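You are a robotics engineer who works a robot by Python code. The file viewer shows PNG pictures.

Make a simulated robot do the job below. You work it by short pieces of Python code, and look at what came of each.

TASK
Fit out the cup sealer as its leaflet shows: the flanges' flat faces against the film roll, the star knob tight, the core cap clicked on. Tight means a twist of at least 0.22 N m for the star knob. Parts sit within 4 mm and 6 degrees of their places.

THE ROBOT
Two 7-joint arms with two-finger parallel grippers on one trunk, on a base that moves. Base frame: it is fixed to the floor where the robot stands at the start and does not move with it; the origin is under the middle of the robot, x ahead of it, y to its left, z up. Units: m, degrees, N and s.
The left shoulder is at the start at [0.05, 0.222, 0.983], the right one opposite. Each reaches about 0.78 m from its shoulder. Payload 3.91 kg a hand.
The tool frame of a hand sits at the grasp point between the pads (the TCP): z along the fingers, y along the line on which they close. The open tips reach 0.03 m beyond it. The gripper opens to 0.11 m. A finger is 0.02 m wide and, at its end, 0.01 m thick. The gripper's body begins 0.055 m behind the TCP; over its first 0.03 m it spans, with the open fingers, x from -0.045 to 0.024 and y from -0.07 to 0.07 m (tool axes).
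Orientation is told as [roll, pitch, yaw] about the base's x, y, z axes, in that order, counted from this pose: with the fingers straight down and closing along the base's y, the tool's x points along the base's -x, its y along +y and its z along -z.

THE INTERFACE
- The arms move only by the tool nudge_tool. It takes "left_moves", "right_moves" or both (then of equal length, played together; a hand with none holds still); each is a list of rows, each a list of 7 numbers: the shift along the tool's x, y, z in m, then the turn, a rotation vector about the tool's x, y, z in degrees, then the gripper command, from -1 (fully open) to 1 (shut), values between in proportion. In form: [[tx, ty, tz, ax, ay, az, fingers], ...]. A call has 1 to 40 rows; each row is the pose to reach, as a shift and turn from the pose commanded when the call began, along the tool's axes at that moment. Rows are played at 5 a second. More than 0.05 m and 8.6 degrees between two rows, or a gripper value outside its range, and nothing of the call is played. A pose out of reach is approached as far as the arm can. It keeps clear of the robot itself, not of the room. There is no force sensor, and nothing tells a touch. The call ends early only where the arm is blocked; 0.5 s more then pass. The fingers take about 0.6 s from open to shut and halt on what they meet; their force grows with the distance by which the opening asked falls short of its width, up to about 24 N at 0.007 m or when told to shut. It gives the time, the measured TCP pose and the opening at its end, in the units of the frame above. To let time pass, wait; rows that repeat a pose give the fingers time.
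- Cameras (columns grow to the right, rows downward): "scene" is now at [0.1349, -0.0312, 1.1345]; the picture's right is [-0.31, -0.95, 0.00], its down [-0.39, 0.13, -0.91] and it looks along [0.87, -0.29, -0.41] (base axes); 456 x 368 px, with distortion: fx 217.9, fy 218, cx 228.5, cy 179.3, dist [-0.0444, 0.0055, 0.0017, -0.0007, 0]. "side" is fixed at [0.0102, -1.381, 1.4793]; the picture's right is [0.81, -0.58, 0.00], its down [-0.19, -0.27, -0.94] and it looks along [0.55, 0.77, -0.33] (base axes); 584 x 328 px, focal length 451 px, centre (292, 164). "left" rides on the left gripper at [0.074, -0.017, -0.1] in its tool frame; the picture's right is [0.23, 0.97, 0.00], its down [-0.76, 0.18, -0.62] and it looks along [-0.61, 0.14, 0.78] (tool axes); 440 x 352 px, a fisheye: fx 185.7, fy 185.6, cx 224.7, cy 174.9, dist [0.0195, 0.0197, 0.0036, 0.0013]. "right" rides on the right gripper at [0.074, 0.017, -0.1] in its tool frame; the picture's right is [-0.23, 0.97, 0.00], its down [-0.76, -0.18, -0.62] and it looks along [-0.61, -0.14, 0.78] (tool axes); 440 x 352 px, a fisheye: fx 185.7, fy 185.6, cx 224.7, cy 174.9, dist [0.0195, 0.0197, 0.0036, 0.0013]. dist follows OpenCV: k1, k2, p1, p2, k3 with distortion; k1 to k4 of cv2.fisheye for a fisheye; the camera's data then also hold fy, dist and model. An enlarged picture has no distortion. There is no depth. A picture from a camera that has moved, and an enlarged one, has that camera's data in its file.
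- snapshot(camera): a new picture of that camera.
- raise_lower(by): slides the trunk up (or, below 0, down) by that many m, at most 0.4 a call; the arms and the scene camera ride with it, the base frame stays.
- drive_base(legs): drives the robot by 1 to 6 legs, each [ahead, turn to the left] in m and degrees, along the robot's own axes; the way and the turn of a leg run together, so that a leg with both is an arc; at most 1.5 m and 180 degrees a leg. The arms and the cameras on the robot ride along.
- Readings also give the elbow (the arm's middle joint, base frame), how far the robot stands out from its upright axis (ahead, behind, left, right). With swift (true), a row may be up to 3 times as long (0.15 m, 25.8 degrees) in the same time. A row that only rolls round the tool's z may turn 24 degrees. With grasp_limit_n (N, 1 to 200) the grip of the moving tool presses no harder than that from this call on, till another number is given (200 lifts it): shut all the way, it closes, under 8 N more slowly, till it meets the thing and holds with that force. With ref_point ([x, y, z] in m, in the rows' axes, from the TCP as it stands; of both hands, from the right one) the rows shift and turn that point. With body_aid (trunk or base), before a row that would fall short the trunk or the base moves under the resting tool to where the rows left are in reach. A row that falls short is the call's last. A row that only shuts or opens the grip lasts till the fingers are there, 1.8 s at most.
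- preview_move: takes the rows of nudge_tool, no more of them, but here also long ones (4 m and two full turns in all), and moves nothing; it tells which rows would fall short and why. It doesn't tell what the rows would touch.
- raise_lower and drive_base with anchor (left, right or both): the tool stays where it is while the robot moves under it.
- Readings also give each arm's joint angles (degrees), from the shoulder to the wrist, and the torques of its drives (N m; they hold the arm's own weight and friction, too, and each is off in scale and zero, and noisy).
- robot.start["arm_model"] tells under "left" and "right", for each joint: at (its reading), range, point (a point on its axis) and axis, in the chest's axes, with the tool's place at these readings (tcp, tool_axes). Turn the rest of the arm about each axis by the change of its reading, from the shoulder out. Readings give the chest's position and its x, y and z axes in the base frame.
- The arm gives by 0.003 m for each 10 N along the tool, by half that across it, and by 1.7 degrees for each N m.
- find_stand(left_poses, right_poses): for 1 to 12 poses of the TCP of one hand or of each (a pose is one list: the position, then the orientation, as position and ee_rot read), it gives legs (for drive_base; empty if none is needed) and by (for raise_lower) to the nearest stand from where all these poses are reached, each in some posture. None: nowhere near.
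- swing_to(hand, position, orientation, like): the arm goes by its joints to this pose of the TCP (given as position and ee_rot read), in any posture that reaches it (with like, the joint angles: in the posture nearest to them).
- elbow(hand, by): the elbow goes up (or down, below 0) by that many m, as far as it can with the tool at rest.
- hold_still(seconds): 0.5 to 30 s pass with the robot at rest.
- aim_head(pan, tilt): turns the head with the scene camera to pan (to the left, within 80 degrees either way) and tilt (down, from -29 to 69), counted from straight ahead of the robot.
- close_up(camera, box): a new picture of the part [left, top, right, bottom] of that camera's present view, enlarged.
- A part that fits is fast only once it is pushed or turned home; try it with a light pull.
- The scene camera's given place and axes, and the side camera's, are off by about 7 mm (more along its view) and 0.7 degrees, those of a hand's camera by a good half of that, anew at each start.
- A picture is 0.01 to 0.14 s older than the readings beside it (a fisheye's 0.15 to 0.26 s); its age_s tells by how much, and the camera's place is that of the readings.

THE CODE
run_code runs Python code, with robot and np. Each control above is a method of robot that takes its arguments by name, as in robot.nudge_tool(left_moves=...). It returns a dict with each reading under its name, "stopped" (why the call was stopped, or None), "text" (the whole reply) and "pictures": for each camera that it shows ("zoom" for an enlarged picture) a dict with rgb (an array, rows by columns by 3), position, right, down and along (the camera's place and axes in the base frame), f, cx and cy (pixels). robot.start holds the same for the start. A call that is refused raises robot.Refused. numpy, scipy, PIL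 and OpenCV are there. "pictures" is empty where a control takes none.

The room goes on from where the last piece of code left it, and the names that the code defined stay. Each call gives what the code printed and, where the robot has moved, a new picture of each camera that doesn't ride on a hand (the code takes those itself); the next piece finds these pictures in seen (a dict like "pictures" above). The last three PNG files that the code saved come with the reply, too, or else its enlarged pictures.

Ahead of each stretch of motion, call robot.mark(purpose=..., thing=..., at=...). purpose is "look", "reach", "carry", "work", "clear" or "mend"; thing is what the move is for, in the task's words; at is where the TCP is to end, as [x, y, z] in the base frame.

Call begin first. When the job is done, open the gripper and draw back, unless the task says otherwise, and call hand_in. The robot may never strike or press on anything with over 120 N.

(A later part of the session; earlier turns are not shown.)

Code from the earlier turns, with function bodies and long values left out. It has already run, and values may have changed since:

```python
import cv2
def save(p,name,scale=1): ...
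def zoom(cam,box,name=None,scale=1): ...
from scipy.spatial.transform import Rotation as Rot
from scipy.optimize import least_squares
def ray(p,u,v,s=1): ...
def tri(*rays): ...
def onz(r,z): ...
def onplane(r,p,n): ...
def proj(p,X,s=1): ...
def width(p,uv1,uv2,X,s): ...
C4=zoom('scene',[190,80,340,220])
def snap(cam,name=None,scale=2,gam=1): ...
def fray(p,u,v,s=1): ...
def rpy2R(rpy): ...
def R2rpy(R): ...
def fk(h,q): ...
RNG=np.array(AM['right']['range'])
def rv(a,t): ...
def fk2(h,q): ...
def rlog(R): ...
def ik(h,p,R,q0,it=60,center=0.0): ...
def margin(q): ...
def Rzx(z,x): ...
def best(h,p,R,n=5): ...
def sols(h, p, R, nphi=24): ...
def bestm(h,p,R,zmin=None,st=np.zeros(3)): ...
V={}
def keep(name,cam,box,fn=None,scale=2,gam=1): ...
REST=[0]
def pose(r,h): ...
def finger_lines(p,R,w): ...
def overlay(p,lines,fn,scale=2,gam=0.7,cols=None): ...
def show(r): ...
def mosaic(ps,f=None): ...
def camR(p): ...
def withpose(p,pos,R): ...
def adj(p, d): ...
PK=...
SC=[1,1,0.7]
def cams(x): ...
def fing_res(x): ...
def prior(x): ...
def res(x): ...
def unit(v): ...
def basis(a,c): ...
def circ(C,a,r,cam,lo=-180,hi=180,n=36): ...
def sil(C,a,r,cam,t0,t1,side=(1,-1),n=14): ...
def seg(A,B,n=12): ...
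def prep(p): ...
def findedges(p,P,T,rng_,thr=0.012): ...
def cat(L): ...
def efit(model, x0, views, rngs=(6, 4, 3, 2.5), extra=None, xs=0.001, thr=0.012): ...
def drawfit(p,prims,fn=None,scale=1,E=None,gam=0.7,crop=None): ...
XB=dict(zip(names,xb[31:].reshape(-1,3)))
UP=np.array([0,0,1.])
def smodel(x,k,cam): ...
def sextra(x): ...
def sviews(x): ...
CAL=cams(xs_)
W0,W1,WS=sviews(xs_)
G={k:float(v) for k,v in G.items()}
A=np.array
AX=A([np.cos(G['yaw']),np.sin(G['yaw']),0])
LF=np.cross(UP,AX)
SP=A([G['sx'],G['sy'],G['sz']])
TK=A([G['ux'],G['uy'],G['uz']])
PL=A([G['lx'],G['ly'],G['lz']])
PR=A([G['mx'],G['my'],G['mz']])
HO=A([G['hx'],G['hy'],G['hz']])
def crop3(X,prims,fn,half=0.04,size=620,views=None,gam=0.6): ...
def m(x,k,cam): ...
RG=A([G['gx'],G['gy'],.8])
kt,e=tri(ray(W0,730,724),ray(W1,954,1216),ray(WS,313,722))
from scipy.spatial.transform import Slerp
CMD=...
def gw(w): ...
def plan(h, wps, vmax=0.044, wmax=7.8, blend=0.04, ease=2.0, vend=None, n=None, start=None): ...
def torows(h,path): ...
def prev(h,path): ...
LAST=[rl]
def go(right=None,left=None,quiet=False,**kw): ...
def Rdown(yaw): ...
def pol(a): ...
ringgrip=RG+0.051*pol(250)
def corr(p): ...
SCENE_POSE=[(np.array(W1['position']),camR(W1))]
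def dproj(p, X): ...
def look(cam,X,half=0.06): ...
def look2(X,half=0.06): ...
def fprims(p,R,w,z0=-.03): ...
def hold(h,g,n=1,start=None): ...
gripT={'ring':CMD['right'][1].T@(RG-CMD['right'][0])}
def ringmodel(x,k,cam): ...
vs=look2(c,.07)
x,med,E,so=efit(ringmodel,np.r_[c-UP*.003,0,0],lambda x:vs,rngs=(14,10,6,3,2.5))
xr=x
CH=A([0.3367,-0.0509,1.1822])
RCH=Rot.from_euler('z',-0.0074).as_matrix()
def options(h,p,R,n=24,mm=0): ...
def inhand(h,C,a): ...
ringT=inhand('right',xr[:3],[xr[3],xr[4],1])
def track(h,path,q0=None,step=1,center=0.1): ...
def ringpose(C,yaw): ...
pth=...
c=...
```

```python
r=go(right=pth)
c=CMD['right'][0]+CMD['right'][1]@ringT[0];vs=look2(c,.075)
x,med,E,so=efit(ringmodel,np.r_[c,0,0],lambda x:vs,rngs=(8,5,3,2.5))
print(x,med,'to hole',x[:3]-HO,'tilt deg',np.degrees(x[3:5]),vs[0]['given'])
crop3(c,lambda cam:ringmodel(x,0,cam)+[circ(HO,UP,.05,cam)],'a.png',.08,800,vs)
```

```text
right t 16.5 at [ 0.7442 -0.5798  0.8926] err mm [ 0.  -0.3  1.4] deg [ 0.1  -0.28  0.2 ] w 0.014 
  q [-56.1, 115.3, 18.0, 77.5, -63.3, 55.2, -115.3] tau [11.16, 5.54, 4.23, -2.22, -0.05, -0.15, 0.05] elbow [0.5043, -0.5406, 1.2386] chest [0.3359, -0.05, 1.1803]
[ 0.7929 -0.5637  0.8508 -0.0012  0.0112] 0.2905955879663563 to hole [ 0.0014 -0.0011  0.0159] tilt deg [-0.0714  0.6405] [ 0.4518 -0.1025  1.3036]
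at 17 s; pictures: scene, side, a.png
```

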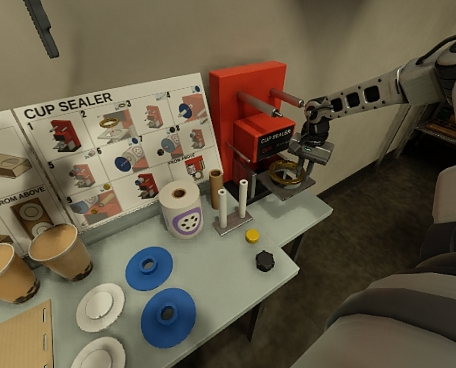

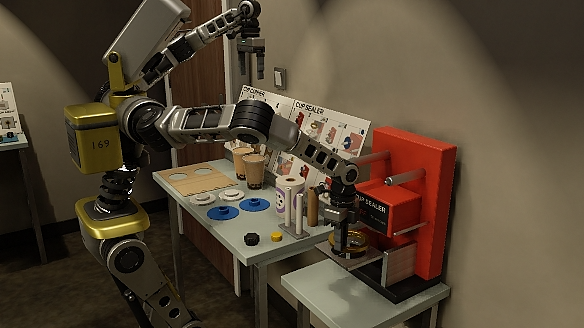

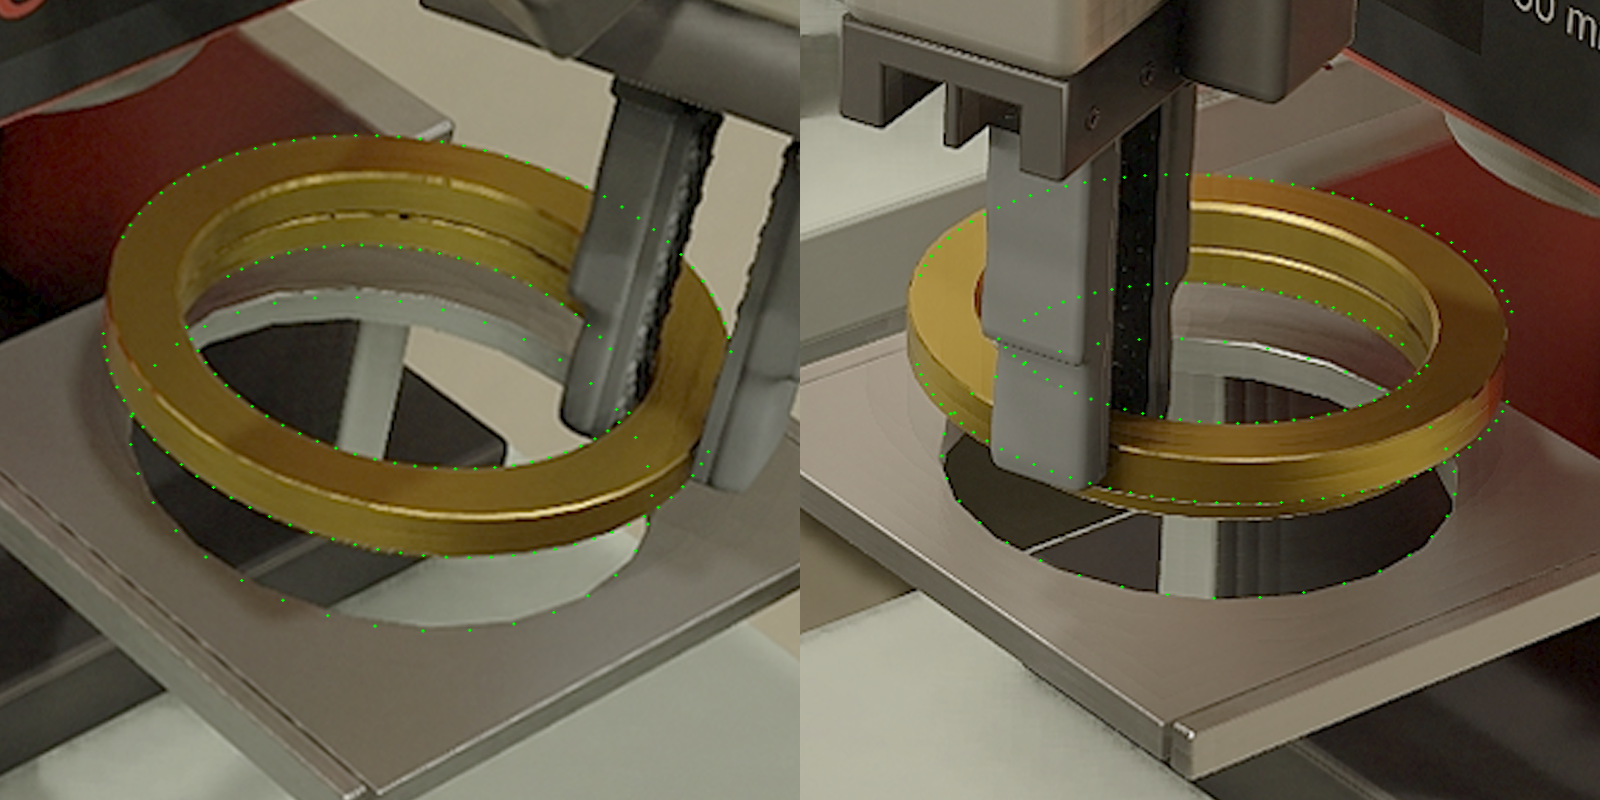

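```python
lr=tri(ray(W0,625,471),ray(W1,702,700),ray(WS,589,399,.7))[0]
lt=tri(*[ray(p,*uv,s) for p,uv,s in zip((W0,W1,WS),PK['leafTR'],SC)])[0];lg=tri(*[ray(p,*uv,s) for p,uv,s in zip((W0,W1,WS),PK['grid'],SC)])[0]
LN=unit(np.cross(lt-lr,lg-lr));print('leaflet',lr,lt,lg,LN)
g1=cv2.cvtColor(W1['rgb'],cv2.COLOR_RGB2GRAY)
FEAT=[]
def addfeat(poly,f3,n):
    mk=np.zeros_like(g1);cv2.fillPoly(mk,[A(poly,np.int32)],255)
    for uv in cv2.goodFeaturesToTrack(g1,n,0.03,28,mask=mk)[:,0]:FEAT.append((uv.astype(int),f3(ray(W1,*uv.astype(int)))))
addfeat([(40,280),(560,150),(660,620),(380,700),(290,860),(40,900)],lambda r:onplane(r,lg,LN),45)
addfeat([(905,480),(1135,400),(1105,555),(890,640)],lambda r:onplane(r,XB['lTL'],AX),14)
for uv,z in[((617,90),1.125),((1083,43),1.125),((1010,19),1.125),((1159,1272),.8),((1152,1300),.78),((1362,916),.69),((1063,862),.835),((1256,755),.835),((688,1075),.808),((876,970),.808),((634,1005),.808),((880,712),.845),((1095,625),.845),((560,96),1.137),((1038,1146),.69)]:
    FEAT.append((A(uv),onz(ray(W1,*uv),z)))
def register(verbose=False):
    ps=[keep('tmp','scene',[u,v,u+76,v+61]) for u,v in[(110,95),(110,140),(165,60),(165,105),(165,150),(220,55),(220,105),(262,120),(262,165),(275,195),(205,190),(250,235)]]
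    N=withpose(mosaic(ps,1300),*SCENE_POSE[0]);g=cv2.cvtColor(N['rgb'],cv2.COLOR_RGB2GRAY);U=[];X=[];h=15;s=14
    for uv,P in FEAT:
        q=np.round(proj(N,P)[0]).astype(int)
        if min(q)<h+s or q[0]>=g.shape[1]-h-s or q[1]>=g.shape[0]-h-s or min(uv)<h:continue
        c=cv2.matchTemplate(g[q[1]-h-s:q[1]+h+s+1,q[0]-h-s:q[0]+h+s+1],g1[uv[1]-h:uv[1]+h+1,uv[0]-h:uv[0]+h+1],cv2.TM_CCOEFF_NORMED)
        j,i=np.unravel_index(c.argmax(),c.shape)
        if c[j,i]<.88 or not(0<i<2*s and 0<j<2*s):continue
        sx=.5*(c[j,i-1]-c[j,i+1])/(c[j,i-1]-2*c[j,i]+c[j,i+1]);sy=.5*(c[j-1,i]-c[j+1,i])/(c[j-1,i]-2*c[j,i]+c[j+1,i])
        U.append(q+[i-s+sx,j-s+sy]);X.append(P)
    U=A(U);X=A(X);N0=withpose(N,W1['position'],camR(W1))
    f=lambda d:np.r_[(proj(adj(N0,d),X)-U).ravel()/.3,d[:3]/.003,d[3:]/.002]
    d=least_squares(f,np.zeros(6),loss='soft_l1',x_scale=1e-3).x;o=adj(N0,d);SCENE_POSE[0]=(o['position'],camR(o))
    print('reg n',len(U),'med px',round(np.median(np.abs(f(d)[:-6]))*.3,2),'shift mm',np.round((o['position']-W1['position'])*1e3,1),'deg',np.round(np.degrees(d[3:]),3))
REG=[-1]
def look2(X,half=0.06):
    if REG[0]!=REST[0]:register();REG[0]=REST[0]
    return [look('scene',X,half),look('side',X,half)]
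vs=look2(c,.075)
x,med,E,so=efit(ringmodel,np.r_[c,0,0],lambda x:vs,rngs=(8,5,3,2.5))
print(x,med,'to hole',x[:3]-HO,'tilt deg',np.degrees(x[3:5]))
crop3(c,lambda cam:ringmodel(x,0,cam)+[circ(HO,UP,.05,cam)],'a.png',.08,800,vs)
```

```text
leaflet [ 0.9063 -0.3938  0.86  ] [ 1.0189 -0.3968  1.1371] [ 0.9424 -0.2356  0.9476] [-0.9265  0.0029  0.3764]
reg n 69 med px 0.09 shift mm [ 0.3 -0.1 -1.2] deg [-0.044  0.017  0.011]
[ 0.792  -0.5624  0.8504 -0.0007  0.0055] 0.24720378290600847 to hole [0.0005 0.0002 0.0156] tilt deg [-0.0392  0.3149]
at 17 s; pictures: a.png
```

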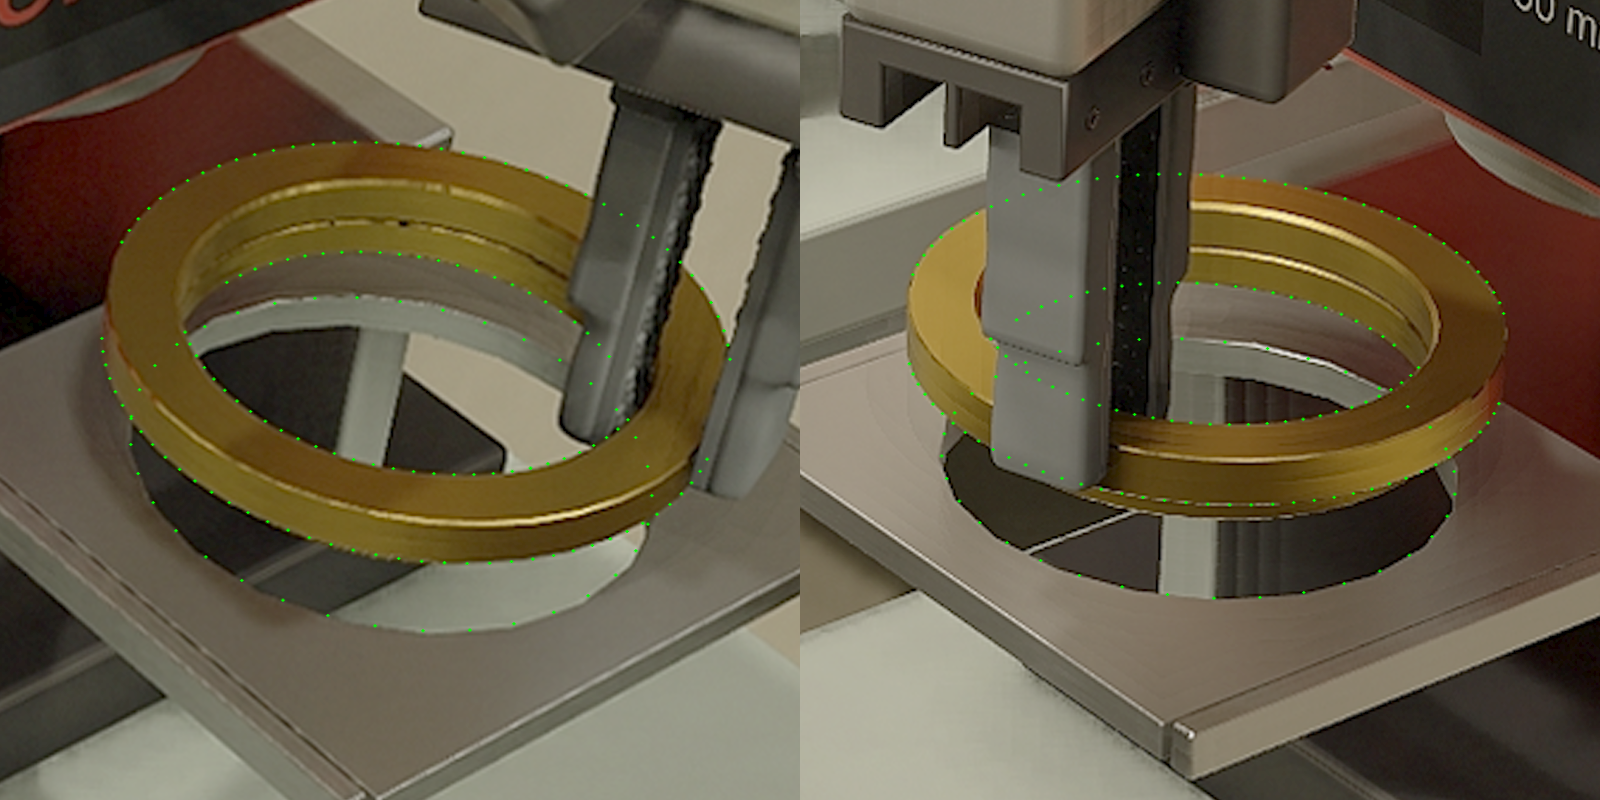

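```python
r=go(right=plan('right',[(CMD['right'][0]+A([-.0005,-.0002,-.0238]),)],vmax=.009,ease=1.5))
c=HO-UP*.008;vs=look2(c,.075)
def ringmodel2(x,k,cam): return ringmodel(x,k,cam)[:3]
x,med,E,so=efit(ringmodel2,np.r_[c,0,0],lambda x:vs,rngs=(8,5,3,2.5))
print(x,med,'to seat',x[:3]-c,'tilt deg',np.degrees(x[3:5]))
crop3(c,lambda cam:ringmodel2(np.r_[c,0,0],0,cam),'a.png',.08,700,vs)
```

```text
right t 17.7 at [ 0.7437 -0.5812  0.8689] err mm [ 0.  -1.5  1.5] deg [ 0.1  -0.28  0.2 ] w 0.014 
  q [-61.8, 116.3, 19.5, 75.8, -61.6, 51.7, -116.3] tau [9.98, 5.46, 4.21, -2.65, 0.13, -0.13, -0.05] elbow [0.5145, -0.539, 1.2294] chest [0.3358, -0.0498, 1.1803]
reg n 70 med px 0.11 shift mm [ 0.3  0.1 -1.1] deg [-0.041  0.021  0.003]
[ 0.7913 -0.5621  0.8268 -0.0037  0.0014] 0.25280937249712493 to seat [-0.0001  0.0004 -0.0001] tilt deg [-0.2142  0.0824]
at 18 s; pictures: scene, side, a.png
```

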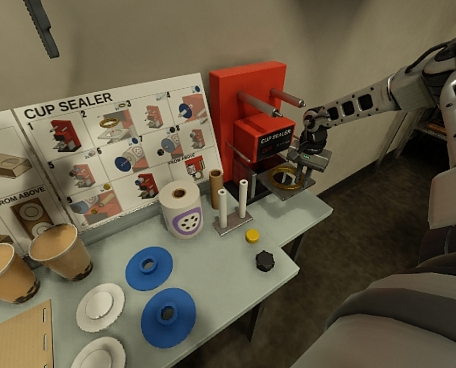

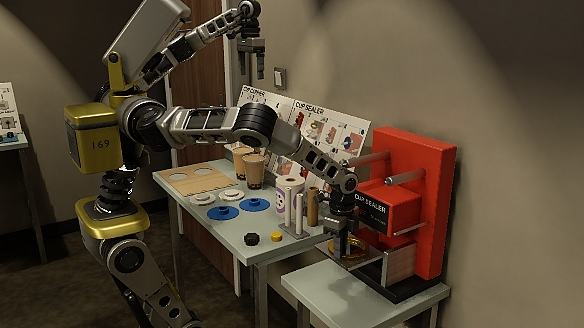

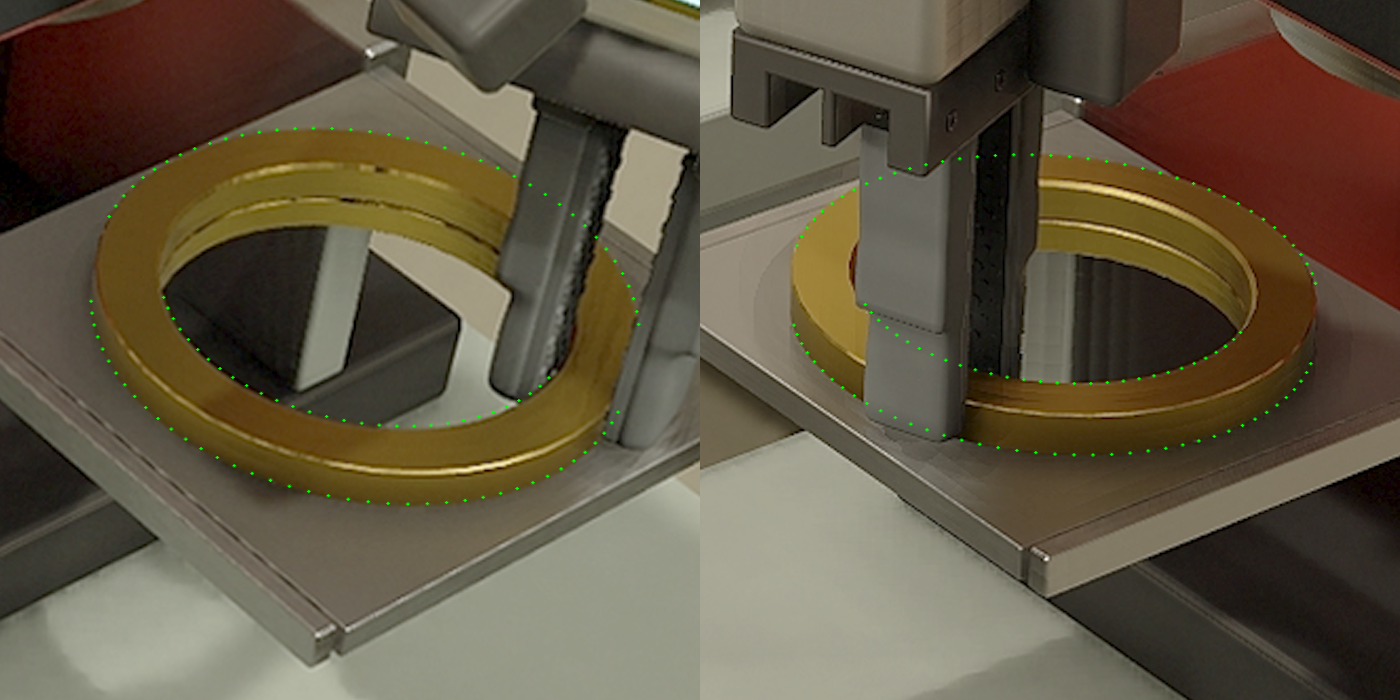

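```python
p0=CMD['right'][0].copy()
robot.mark(purpose='clear',thing='brass ring',at=[0.665,-0.52,0.97])
op=hold('right',gw(.036),2)
pth=op+plan('right',[(p0+UP*.045,),([0.70,-0.56,0.945],Rdown(-60)),([0.665,-0.52,0.98],Rdown(-45),gw(.04))],start=op[-1],blend=.025)
r=go(right=pth)
R2=A([G['r2x'],G['r2y'],0.938]);R1=A([G['r1x'],G['r1y'],0.938])
print('over roller');options('right',R2+UP*.07,Rdown(0),36,mm=15)
```

```text
right t 20.9 at [ 0.6658 -0.5195  0.9805] err mm [0.8 0.5 0.5] deg [0. 0. 0.] w 0.0393 
  q [-19.6, 78.9, 25.3, 108.7, -98.2, 98.3, -121.6] tau [5.26, 8.79, 5.75, 1.09, -0.05, 0.07, -0.03] elbow [0.384, -0.5673, 1.133] chest [0.3369, -0.0515, 1.1846]
over roller
   [ 116.   61. -121.  104.  101.  -80.   38.] [ 0.53 -0.53  1.24] 26
   [ 101.   63. -101.  104.   94.  -88.   40.] [ 0.53 -0.53  1.21] 27
   [ 84.  63. -79. 104.  88. -96.  40.] [ 0.53 -0.53  1.17] 19
   [ 116.   61. -121.  104.  -79.   80. -142.] [ 0.53 -0.53  1.24] 26
   [ 101.   63. -101.  104.  -86.   88. -140.] [ 0.53 -0.53  1.21] 27
   [  84.   63.  -79.  104.  -92.   96. -140.] [ 0.53 -0.53  1.17] 19
   [-44. 130.  31. 104. 114. -65.  33.] [ 0.54 -0.49  1.31] 17
   [ -44.  130.   31.  104.  -66.   65. -147.] [ 0.54 -0.49  1.31] 17
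at 21 s; pictures: scene, side
```

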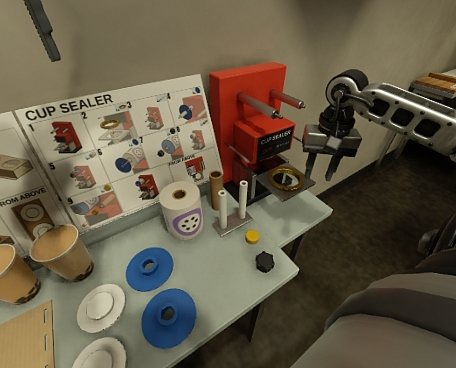

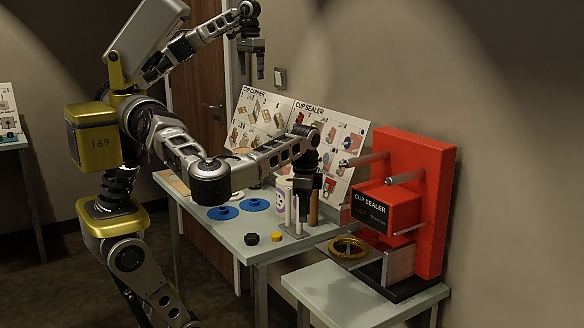

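```python
def Rfw(roll=0): return Rzx(AX,UP)@rv([0,0,1],np.radians(roll))
DEP=0.021   # how far the finger tips reach down a roller
gz=0.938+0.03-DEP
pth=plan('right',[([0.70,-0.43,1.0],Rdown(-30)),(R2+UP*.055,Rdown(-20),gw(.04))])
q=track('right',pth,step=2)
p2=plan('right',[([*R2[:2],gz],),([*R2[:2],gz+.14],),([0.68,-0.52,1.06],Rdown(-20)@rv([0,1,0],np.radians(40))),([0.66,-0.64,0.96],Rfw()),(PR-AX*0.16,)],start=pth[-1])
q=track('right',p2,q,step=3)
prev('right',pth+p2[1::2]);
```

```text
0 [ 0.668 -0.512  0.982] [ -21.   81.   25.  110.  -96.   96. -121.] m 19 e 0.0 elbow [ 0.39 -0.57  1.14]
   2 [ 0.693 -0.451  0.995] [ -24.  105.   16.  113.  -81.   77. -120.] m 31 e 0.0 elbow [ 0.43 -0.56  1.25]
   4 [ 0.741 -0.39   0.996] [ -41.  123.   27.  109.  -71.   66. -123.] m 24 e 0.0 elbow [ 0.51 -0.52  1.3 ]
   6 [ 0.766 -0.364  0.993] [ -48.  129.   32.  104.  -68.   64. -125.] m 18 e 0.0 elbow [ 0.54 -0.5   1.3 ]
   0 [ 0.766 -0.364  0.983] [ -49.  130.   32.  104.  -69.   62. -125.] m 17 e 0.0 elbow [ 0.54 -0.5   1.3 ]
   3 [ 0.766 -0.364  1.032] [ -43.  129.   34.  103.  -66.   70. -127.] m 18 e 0.0 elbow [ 0.53 -0.5   1.31]
   6 [ 0.738 -0.416  1.078] [ -40.  123.   35.   93.  -56.   90. -140.] m 24 e 0.0 elbow [ 0.51 -0.52  1.31]
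   9 [ 0.688 -0.506  1.062] [ -45.  123.   24.   74.  -49.  108. -161.] m 7 e 0.0 elbow [ 0.51 -0.52  1.29]
   12 [ 0.678 -0.534  1.048] [ -49.  119.   19.   62.  -36.  110. -162.] m 5 e 0.0 elbow [ 0.51 -0.53  1.27]
   15 [ 0.675 -0.552  1.034] [ -49.  111.   16.   56.  -22.  107. -156.] m 8 e 0.0 elbow [ 0.48 -0.55  1.24]
   18 [ 0.672 -0.569  1.02 ] [ -44.  101.   11.   56.  -12.  101. -147.] m 14 e 0.0 elbow [ 0.44 -0.57  1.21]
   21 [ 0.669 -0.586  1.005] [ -32.   78.   26.   61.  -27.   94. -125.] m 21 e 0.0 elbow [ 0.37 -0.57  1.13]
   24 [ 0.666 -0.603  0.991] [ -39.   63.   41.   70.  -29.   79. -114.] m 27 e 0.0 elbow [ 0.32 -0.54  1.08]
   27 [ 0.663 -0.62   0.977] [ -41.   49.   47.   80.  -31.   60. -106.] m 25 e 0.0 elbow [ 0.27 -0.51  1.03]
   30 [ 0.661 -0.637  0.962] [-40.  38.  47.  90. -32.  39. -99.] m 26 e 0.0 elbow [ 0.25 -0.47  1.  ]
   33 [ 0.685 -0.673  0.915] [ -27.   39.   41.   75.  -32.   41. -104.] m 39 e 0.0 elbow [ 0.3  -0.47  0.98]
24 rows: every row is in reach
at 21 s; pictures: scene, side
```

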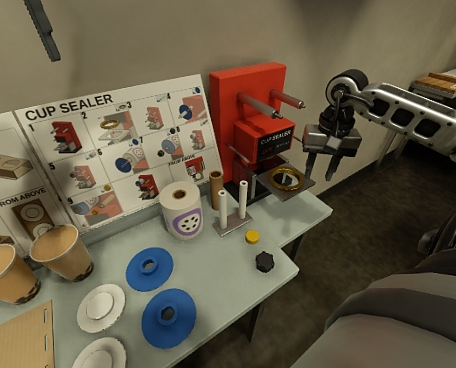

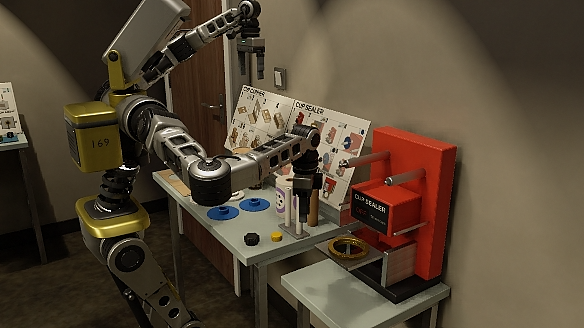

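```python
def Rp(pitch,yaw=0,roll=0): return Rdown(yaw)@rv([0,1,0],-np.radians(pitch))@rv([0,0,1],np.radians(roll))
YW=np.degrees(G['yaw']);print(np.abs(Rp(90,YW)-Rfw()).max())
robot.mark(purpose='reach',thing='guide roller',at=[*R2[:2],gz])
pth=plan('right',[([0.70,-0.43,1.0],Rdown(-30)),(R2+UP*.045,Rdown(-20),gw(.04))])
r=go(right=pth)
vs=look2(R2,.04)
crop3(R2+UP*.01,lambda c:fprims(*CMD['right'][:2],r['right_gripper_width'])+[circ(R2,UP,.01,c,n=20)],'a.png',.04,700,vs)
```

```text
2.0
right t 22.9 at [ 0.7668 -0.3646  0.9824] err mm [ 0.3 -0.6 -0.6] deg [-0.13 -0.06 -0.  ] w 0.0393 
  q [-48.8, 129.5, 32.1, 104.2, -69.3, 62.7, -124.8] tau [11.96, 3.43, 4.63, -1.67, -0.06, -0.04, 0.03] elbow [0.541, -0.4973, 1.3] chest [0.3368, -0.0509, 1.1818]
reg n 63 med px 0.09 shift mm [ 0.1  0.2 -0.4] deg [-0.013  0.019  0.015]
at 23 s; pictures: scene, side, a.png
```

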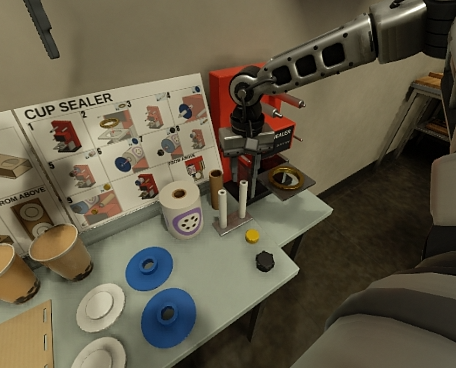

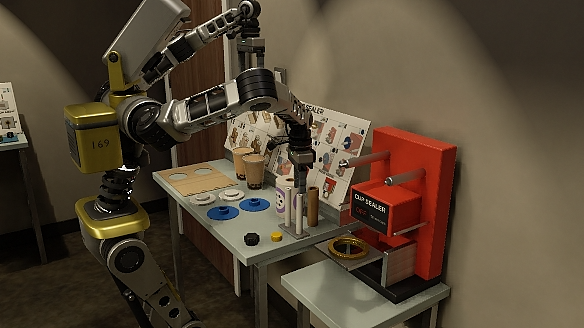

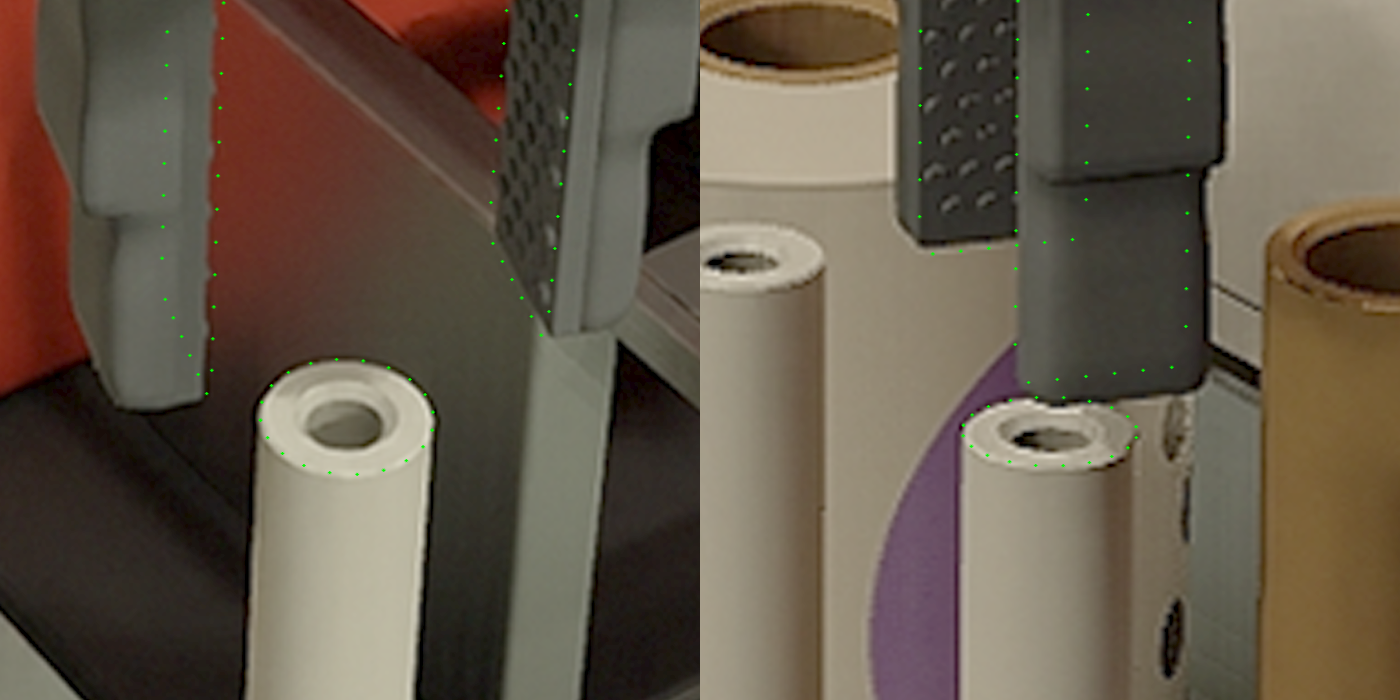

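```python
pth=plan('right',[([R2[0],R2[1]+.0003,gz],None,gw(.032))],vmax=.02,ease=1.5)
r=go(right=pth+hold('right',1,2,pth[-1]))
robot.mark(purpose='carry',thing='guide roller',at=list(PR-AX*.005))
r=go(right=plan('right',[(CMD['right'][0]+UP*.075,)],vmax=.025,ease=1.5))
vs=look2(R2-UP*.04,.11)
crop3(R2-UP*.04,None,'a.png',.11,700,vs)
```

```text
right t 24.8 at [ 0.7671 -0.3651  0.947 ] err mm [ 0.6 -1.4  0. ] deg [-0.16 -0.15 -0.  ] w 0.0188 
  q [-53.8, 130.6, 30.9, 103.5, -71.8, 57.5, -123.7] tau [11.98, 3.31, 4.72, -1.75, 0.06, -0.01, -0.02] elbow [0.558, -0.4946, 1.2875] chest [0.3368, -0.0509, 1.1818]
right t 26.2 at [ 0.7669 -0.3645  1.0215] err mm [ 0.4 -0.8 -0.5] deg [-0.13 -0.06 -0.  ] w 0.0188 
  q [-43.3, 129.2, 32.7, 103.9, -65.8, 68.0, -126.4] tau [11.55, 4.74, 5.16, -2.57, 0.09, 0.06, 0.05] elbow [0.5325, -0.4991, 1.3127] chest [0.3368, -0.0509, 1.1818]
reg n 69 med px 0.1 shift mm [ 0.1  0.1 -0.4] deg [-0.013  0.013  0.018]
at 26 s; pictures: scene, side, a.png
```

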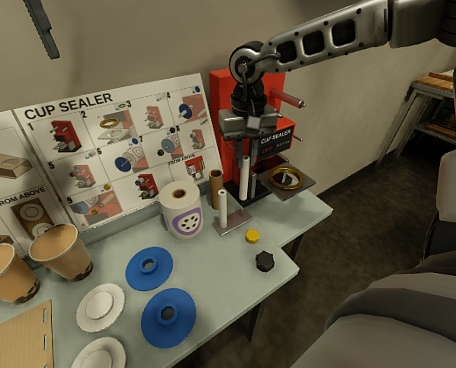

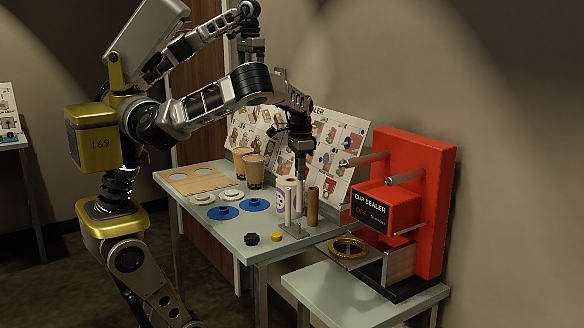

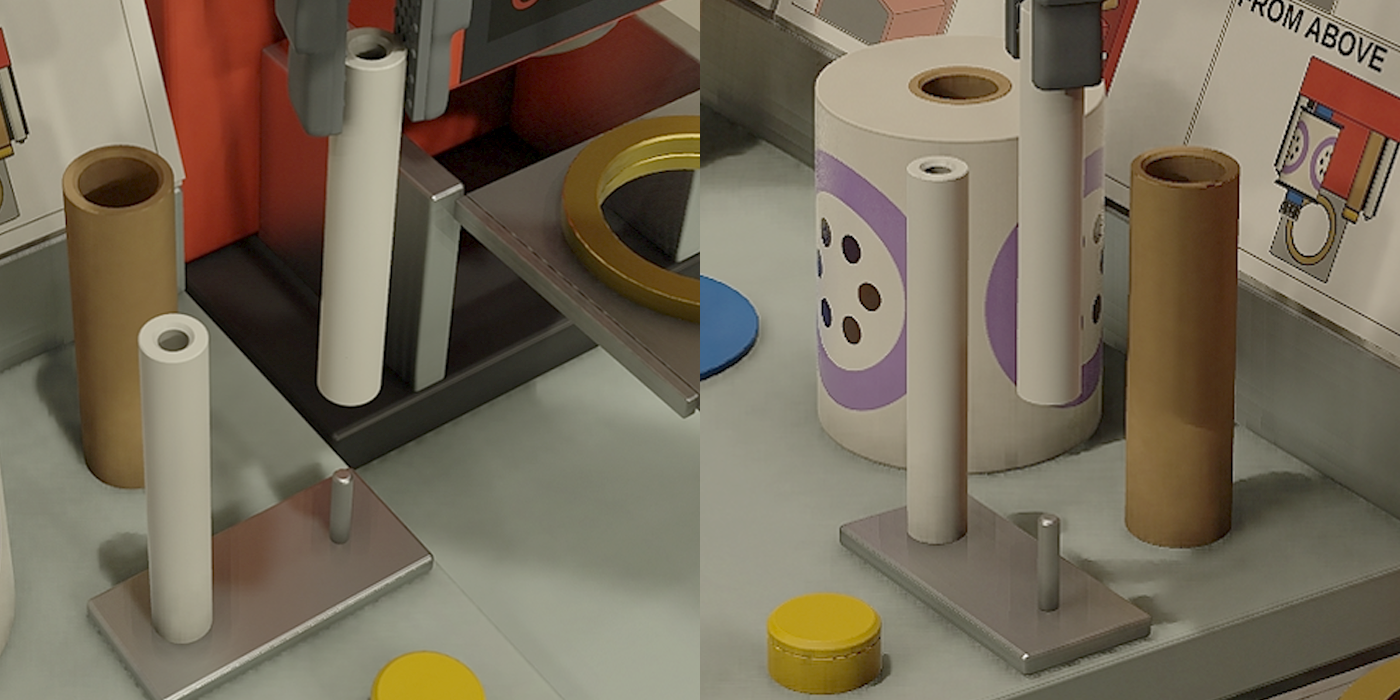

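```python
RS=np.stack([AX,LF,UP],1);O0=A([SP[0],SP[1],0]);l0=(HO-SP)@LF
def sd_box(P,lo,hi):
    c=(A(lo)+hi)/2;h=(A(hi)-lo)/2;q=np.abs(P-c)-h;return np.linalg.norm(np.maximum(q,0),axis=1)+np.minimum(q.max(1),0)
def sd_cyl(P,C,a,r,L):
    d=P-C;t=d@a;rr=np.linalg.norm(d-np.outer(t,a),axis=1);q=np.stack([rr-r,np.abs(t-L/2)-L/2],1);return np.linalg.norm(np.maximum(q,0),axis=1)+np.minimum(q.max(1),0)
SBX=lambda lo,hi:(lambda P:sd_box((P-O0)@RS,lo,hi))
CY=lambda C,a,r,L:(lambda P:sd_cyl(P,A(C,float),A(a,float),r,L))
FA=A([G['fAx'],G['fAy'],.8]);FB=A([G['fBx'],G['fBy'],.8]);RO=A([G['rx'],G['ry'],.8]);CO=A([G['cx'],G['cy'],.8]);KN=A([kt[0],kt[1],.8]);CP=A([G['kx'],G['ky'],.8])
cup1=tri(ray(WS,228,182,.7),ray(adj(C4 if False else V['c0_lf'],CAL['c0']),606,610,2))[0];print('cup',cup1,'l0',l0)
OB={'column':SBX([.183,l0-.126,.69],[.245,l0+.126,1.126]),'head':SBX([.063,l0-.081,.875],[.183,l0+.081,.986]),
'tray':SBX([-.077,l0-.075,.824],[.07,l0+.075,.835]),'plates':SBX([.058,l0-.086,.69],[.183,l0+.086,.846]),'ring':CY(HO,UP,.058,.01),
'stud':CY(SP,AX,.005,.021),'spindle':CY(SP+AX*.0205,AX,.0125,.163),'takeup':CY(TK,AX,.0125,.143),'pinL':CY(PL,AX,.004,.134),'pinR':CY(PR,AX,.004,.134),
'table':lambda P:sd_box((P-O0)@RS,[-.24,.112,.77],[.3,1.0,.8]),
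'leaflet':lambda P:np.maximum(np.maximum((P-lr)@LN,-.397-P[:,1]),P[:,2]-1.14),'ledge':lambda P:sd_box(P,[.9,-.397,.8],[1.1,.5,.862]),
'flA':CY(FA,UP,.056,.004),'hubA':CY(FA,UP,.021,.019),'flB':CY(FB,UP,.056,.004),'hubB':CY(FB,UP,.021,.019),'roll':CY(RO,UP,.05,.125),'core':CY(CO,UP,.018,.13),'knob':CY(KN,UP,.024,.026),'cap':CY(CP,UP,.018,.018),
'r1':CY(R1-UP*.13,UP,.01,.13),'peg1':CY(R1-UP*.13,UP,.004,.031),'peg2':CY(R2-UP*.13,UP,.004,.031),'stand':lambda P:sd_box(P,[.742,-.388,.8],[.792,-.276,.808]),
'cup':CY([cup1[0],cup1[1],.8],UP,.048,cup1[2]-.8),'cup2':CY([cup1[0],cup1[1]+.12,.8],UP,.048,cup1[2]-.8)}
def boxpts(lo,hi,d=.008):
    g=np.meshgrid(*[np.linspace(a,b,max(2,int((b-a)/d)+1)) for a,b in zip(lo,hi)]);P=np.stack([k.ravel() for k in g],1)
    return P[((np.abs(P-lo)<1e-9)|(np.abs(P-hi)<1e-9)).any(1)]
def cylpts(C,a,r,L,d=.008):
    a,u,w=basis(a,A([.3,.5,.7]));t=np.linspace(0,2*np.pi,max(8,int(6.3*r/d)),endpoint=False)[:,None];ring=r*(np.cos(t)*u+np.sin(t)*w)
    return np.vstack([C+a*s+ring for s in np.linspace(0,L,max(2,int(L/d)+1))]+[C+a*s+ring*k for s in(0,L) for k in(.33,.66)])
def handpts(h,w):
    sy=.017 if h=='right' else -.017;D={}
    D['fing']=np.vstack([boxpts([-.01,w/2,.005],[.01,w/2+.01,.03],.005),boxpts([-.01,w/2,-.055],[.01,w/2+.016,.005])]);D['fing']=np.vstack([D['fing'],D['fing']*[1,-1,1]])
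    D['body']=np.vstack([boxpts([-.045,-.07,-.085],[.024,.07,-.055]),boxpts([-.045,-.07,-.115],[.035,.07,-.085]),cylpts(A([0,0,-.235]),[0,0,1],.055,.12,.012)])
    D['cam']=boxpts([.058,sy-.018,-.122],[.095,sy+.018,-.085]);return D
def clear(h,path,held=None,skip=(),q0=None,w=None,top=5,arm=True):
    res={};q=A(q0 if q0 is not None else LAST[0][h+'_joint angles'],float);mm=99;qs=[]
    for i,(p,R,g) in enumerate(path):
        D={k:p+v@R.T for k,v in handpts(h,w if w else .055*(1-g)).items()}
        if held is not None:D['held']=p+held@R.T
        if arm:
            q,e,P=ik(h,RCH.T@(p-CH),RCH.T@R,q,it=14,center=.1);P=P@RCH.T+CH;mm=min(mm,margin(q).min());qs.append(q)
            D['arm']=np.vstack([cylpts(P[3],P[5]-P[3],.055,np.linalg.norm(P[5]-P[3]),.02),cylpts(P[1],P[3]-P[1],.07,.34,.03)])
            if e>1e-3:print('  row',i,'ik err',round(e,4))
        for k,v in D.items():
            for n,f in OB.items():
                if n in skip:continue
                d=f(v).min()
                if d<res.get((k,n),(9,))[0]:res[(k,n)]=(d,i)
    print('  clearances:',[(k,n,round(d*1e3),i) for (k,n),(d,i) in sorted(res.items(),key=lambda t:t[1][0])[:top]],'| joint margin',round(mm),np.round(q))
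    return q
def tubefit(vs,tip,a,r,L,t0=.004,t1=.1,rngs=(10,6,3,2.5),end=True,thr=.012):
    # tip: centre of the free end; a: axis from the hand toward the tip
    a0,u,w=basis(a,A([.3,.5,.7]))
    def m(x,k,cam):
        a=unit(a0+u*x[3]+w*x[4]);o=[sil(x[:3],a,r,cam,-t1,-t0,n=30)]
        if end:o.append(circ(x[:3]-a*.0005,a,r,cam,-70,70,14))
        return o
    x,med,E,so=efit(m,np.r_[tip,0,0],lambda x:vs,rngs=rngs,thr=thr)
    return x[:3],unit(a0+u*x[3]+w*x[4]),med,(lambda cam:m(x,0,cam))
vs=look2(R2+UP*.01,.08)
tip,a,med,pm=tubefit(vs,R2-UP*.055,-UP,.01,.13);print(tip,a,med)
rolT=inhand('right',tip,a);print(rolT)
held=cylpts(rolT[0],-rolT[1],.01,.13)
def place(T,tip,Rn,axis=None):
    # hand pose near Rn that puts the held part's tip at tip, its axis along axis
    axis=AX if axis is None else axis;v=Rn@T[1];R=Rot.align_vectors([axis],[v])[0].as_matrix()@Rn;return (A(tip)-R@T[0],R)
RL=Rzx(AX,LF)
end=place(rolT,PR-AX*.012,RL)
Rm=Slerp([0,1],Rot.from_matrix([CMD['right'][1],end[1]]))
pth=plan('right',[([0.69,-0.44,1.03],Rm(.2).as_matrix()),([0.645,-0.61,0.97],Rm(.75).as_matrix()),(end[0]-AX*.035,end[1]),end])
clear('right',pth,held);track('right',pth,step=3);prev('right',pth);
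```

```text
cup [0.856  0.0568 0.9217] l0 -0.05990459572583547
[ 0.7661 -0.3639  0.8834] [ 0.0016  0.0036 -1.    ] 0.24130369165361165
(array([ 0.0003, -0.0003,  0.1386]), array([-0.0002,  0.004 ,  1.    ]))
  row 14 ik err 0.0046
  row 15 ik err 0.0122
  row 16 ik err 0.0136
  clearances: [('held', 'pinR', 12, 16), ('held', 'head', 34, 16), ('held', 'peg2', 45, 0), ('held', 'r1', 49, 0), ('held', 'ring', 52, 7)] | joint margin 0 [   3.   21.   68.   74.  -88.   69. -172.]
   0 [ 0.76  -0.37   1.023] [ -42.  126.   32.  106.  -68.   67. -125.] m 21 e 0.0 elbow [ 0.52 -0.51  1.31]
   3 [ 0.691 -0.443  1.028] [ -12.   71.   30.  122.  -96.   93. -125.] m 22 e 0.0 elbow [ 0.38 -0.56  1.1 ]
   6 [ 0.672 -0.509  1.006] [ -23.   47.   52.  119. -101.   88. -139.] m 25 e 0.0 elbow [ 0.32 -0.5   1.  ]
   9 [ 0.654 -0.574  0.983] [ -22.   32.   61.  109.  -95.   78. -152.] m 20 e 0.0 elbow [ 0.3  -0.45  0.95]
   12 [ 0.65  -0.634  0.949] [ -14.   24.   66.   92.  -87.   71. -164.] m 8 e 0.0 elbow [ 0.33 -0.41  0.92]
   15 [ 0.684 -0.673  0.916] [   1.   21.   69.   75.  -86.   69. -172.] m 0 e 12.2 elbow [ 0.4  -0.4   0.91]
   16 [ 0.694 -0.674  0.916] [   3.   21.   68.   74.  -88.   69. -172.] m 0 e 13.6 elbow [ 0.41 -0.4   0.91]
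17 rows: right hand would fall short: row 16, 17 (row 16: joint 7 at its end (1 is at the shoulder); short by 0.017 m and 2.0 degrees; another posture of the arm reaches the last pose; with body_aid the robot looks for a place from which the rows are in reach)
at 26 s; pictures: scene, side, 182_zoom.png, 183_zoom.png, 184_zoom.png
```

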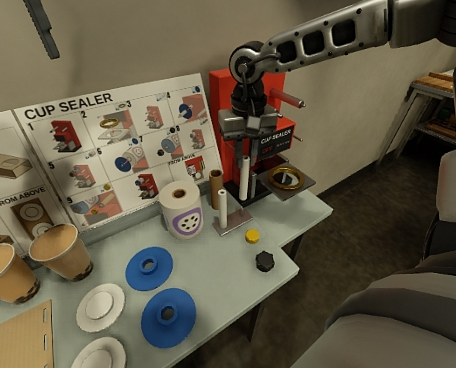

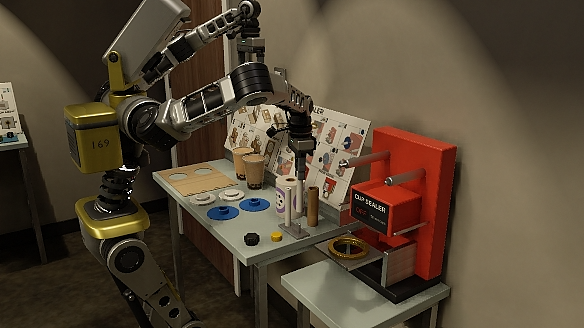

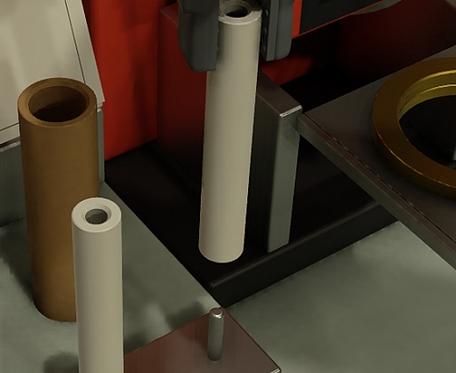

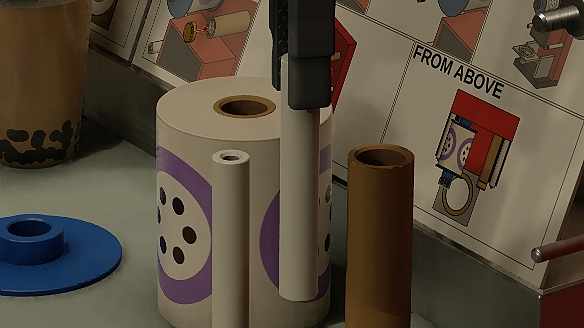

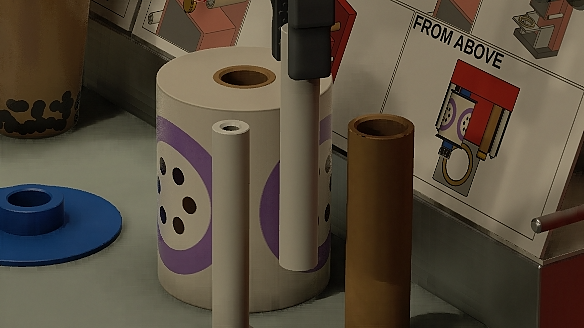

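```python
def Rh(rho): return Rzx(AX,UP*np.cos(np.radians(rho))+LF*np.sin(np.radians(rho)))
def mid(Ra,Rb,t): return Slerp([0,1],Rot.from_matrix([Ra,Rb]))(t).as_matrix()
for rho in(45,30):
    end=place(rolT,PR-AX*.012,Rh(rho));R0_=CMD['right'][1]
    pth=plan('right',[([0.69,-0.44,1.03],mid(R0_,end[1],.2)),([0.645,-0.61,0.97],mid(R0_,end[1],.75)),(end[0]-AX*.035,end[1]),end])
    ins=plan('right',[(end[0]+AX*.146,)],start=pth[-1],vmax=.03)
    clear('right',pth+ins,held,skip=('pinR',),w=.03);track('right',pth+ins,step=4);prev('right',pth+ins);
```

```text
clearances: [('held', 'column', 0, 27), ('fing', 'head', 8, 26), ('body', 'tray', 15, 24), ('body', 'ring', 20, 27), ('held', 'head', 22, 24)] | joint margin 20 [  21.   31.   47.   49.  -84.   54. -140.]
   0 [ 0.761 -0.369  1.023] [ -42.  127.   33.  105.  -67.   68. -126.] m 20 e 0.0 elbow [ 0.52 -0.51  1.31]
   4 [ 0.689 -0.446  1.027] [ -14.   71.   31.  117.  -89.   93. -121.] m 22 e 0.0 elbow [ 0.38 -0.56  1.09]
   8 [ 0.67  -0.514  1.004] [ -24.   49.   52.  110.  -88.   88. -126.] m 27 e 0.0 elbow [ 0.32 -0.51  1.01]
   12 [ 0.652 -0.583  0.98 ] [ -22.   35.   61.   98.  -83.   81. -129.] m 34 e 0.0 elbow [ 0.31 -0.46  0.96]
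   16 [ 0.653 -0.644  0.941] [ -14.   26.   64.   85.  -78.   71. -130.] m 42 e 0.0 elbow [ 0.33 -0.42  0.93]
   20 [ 0.694 -0.674  0.915] [  -3.   24.   62.   74.  -78.   62. -131.] m 41 e 0.0 elbow [ 0.38 -0.41  0.92]
   24 [ 0.782 -0.676  0.915] [  10.   28.   53.   62.  -82.   56. -134.] m 38 e 0.0 elbow [ 0.44 -0.43  0.93]
   27 [ 0.84  -0.678  0.915] [  21.   31.   47.   49.  -84.   54. -140.] m 32 e 0.0 elbow [ 0.49 -0.44  0.96]
28 rows: every row is in reach
  clearances: [('held', 'column', 0, 28), ('body', 'tray', 6, 25), ('fing', 'head', 6, 27), ('body', 'ring', 15, 28), ('held', 'head', 23, 25)] | joint margin 20 [  20.   32.   45.   49.  -81.   52. -125.]
   0 [ 0.762 -0.369  1.023] [ -43.  127.   33.  105.  -67.   68. -126.] m 20 e 0.0 elbow [ 0.52 -0.51  1.31]
   4 [ 0.691 -0.442  1.028] [ -14.   74.   29.  115.  -85.   91. -119.] m 24 e 0.0 elbow [ 0.38 -0.56  1.11]
   8 [ 0.672 -0.507  1.006] [ -24.   52.   50.  108.  -84.   89. -122.] m 26 e 0.0 elbow [ 0.33 -0.52  1.02]
   12 [ 0.655 -0.572  0.984] [ -23.   39.   59.   97.  -79.   82. -122.] m 33 e 0.0 elbow [ 0.3  -0.47  0.97]
   16 [ 0.65  -0.632  0.951] [ -17.   29.   63.   86.  -75.   73. -119.] m 42 e 0.0 elbow [ 0.32 -0.43  0.94]
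   20 [ 0.685 -0.674  0.915] [  -6.   25.   61.   75.  -75.   61. -116.] m 48 e 0.0 elbow [ 0.36 -0.41  0.92]
   24 [ 0.753 -0.676  0.915] [   3.   28.   54.   67.  -78.   56. -118.] m 51 e 0.0 elbow [ 0.41 -0.43  0.93]
   28 [ 0.84  -0.678  0.915] [  20.   32.   45.   49.  -81.   52. -125.] m 47 e 0.0 elbow [ 0.48 -0.44  0.96]
29 rows: every row is in reach
at 26 s; pictures: scene, side
```

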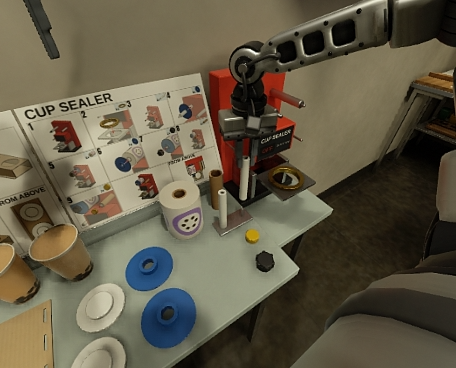

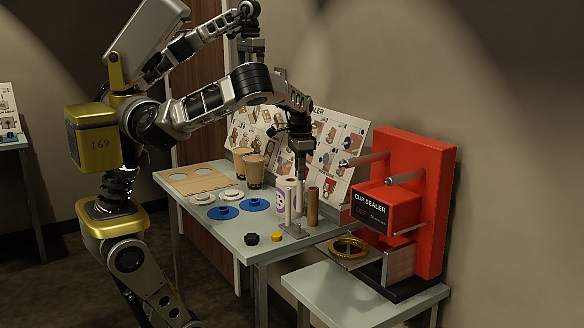

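```python
end=place(rolT,PR-AX*.012,Rh(50));R0_=CMD['right'][1]
pth=plan('right',[([0.69,-0.44,1.03],mid(R0_,end[1],.25)),([0.645,-0.61,0.97],mid(R0_,end[1],.75)),(end[0]-AX*.035,mid(R0_,end[1],.97)),end],wmax=8.2)
clear('right',pth,held,w=.02)
r=go(right=pth)
def rel(tip,a,T): 
    d=RS.T@(tip-T);b=RS.T@a;print('tip s,l,z mm',np.round(d*1e3,2),'axis yaw,pitch deg',np.round(np.degrees(b[1:]),2));return d
def meas_roller(T,t1=.1,end=True):
    p,R,_=CMD['right'];tip=p+R@rolT[0];a=R@rolT[1];vs=look2(tip-a*.04,.08)
    tip,a,med,pm=tubefit(vs,tip,a,.01,.13,t1=t1,end=end);print('med',med);rel(tip,a,T)
    crop3(tip-a*.035,lambda c:pm(c)+[sil(T,AX,.004,c,.002,.03,n=8)],'a.png',.065,800,vs);return tip,a
tip,a=meas_roller(PR)
```

```text
clearances: [('held', 'pinR', 12, 18), ('held', 'head', 34, 18), ('held', 'peg2', 45, 0), ('held', 'r1', 46, 0), ('body', 'stud', 53, 0)] | joint margin 20 [  -2.   24.   63.   74.  -79.   63. -136.]
right t 30.4 at [ 0.6956 -0.6741  0.9171] err mm [1.3 0.1 1.7] deg [ 0.1  -0.01  0.32] w 0.0188 
  q [-4.0, 24.6, 61.0, 73.5, -76.8, 61.3, -135.9] tau [3.2, 9.86, 1.84, 6.22, 0.9, -0.03, 0.0] elbow [0.3753, -0.4132, 0.9175] chest [0.3374, -0.051, 1.1821]
reg n 68 med px 0.07 shift mm [0.4 0.4 0.8] deg [-0.029  0.056  0.   ]
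med 0.2125088500281771
tip s,l,z mm [-10.81  -0.54   2.02] axis yaw,pitch deg [0.34 0.11]
at 30 s; pictures: scene, side, a.png
```

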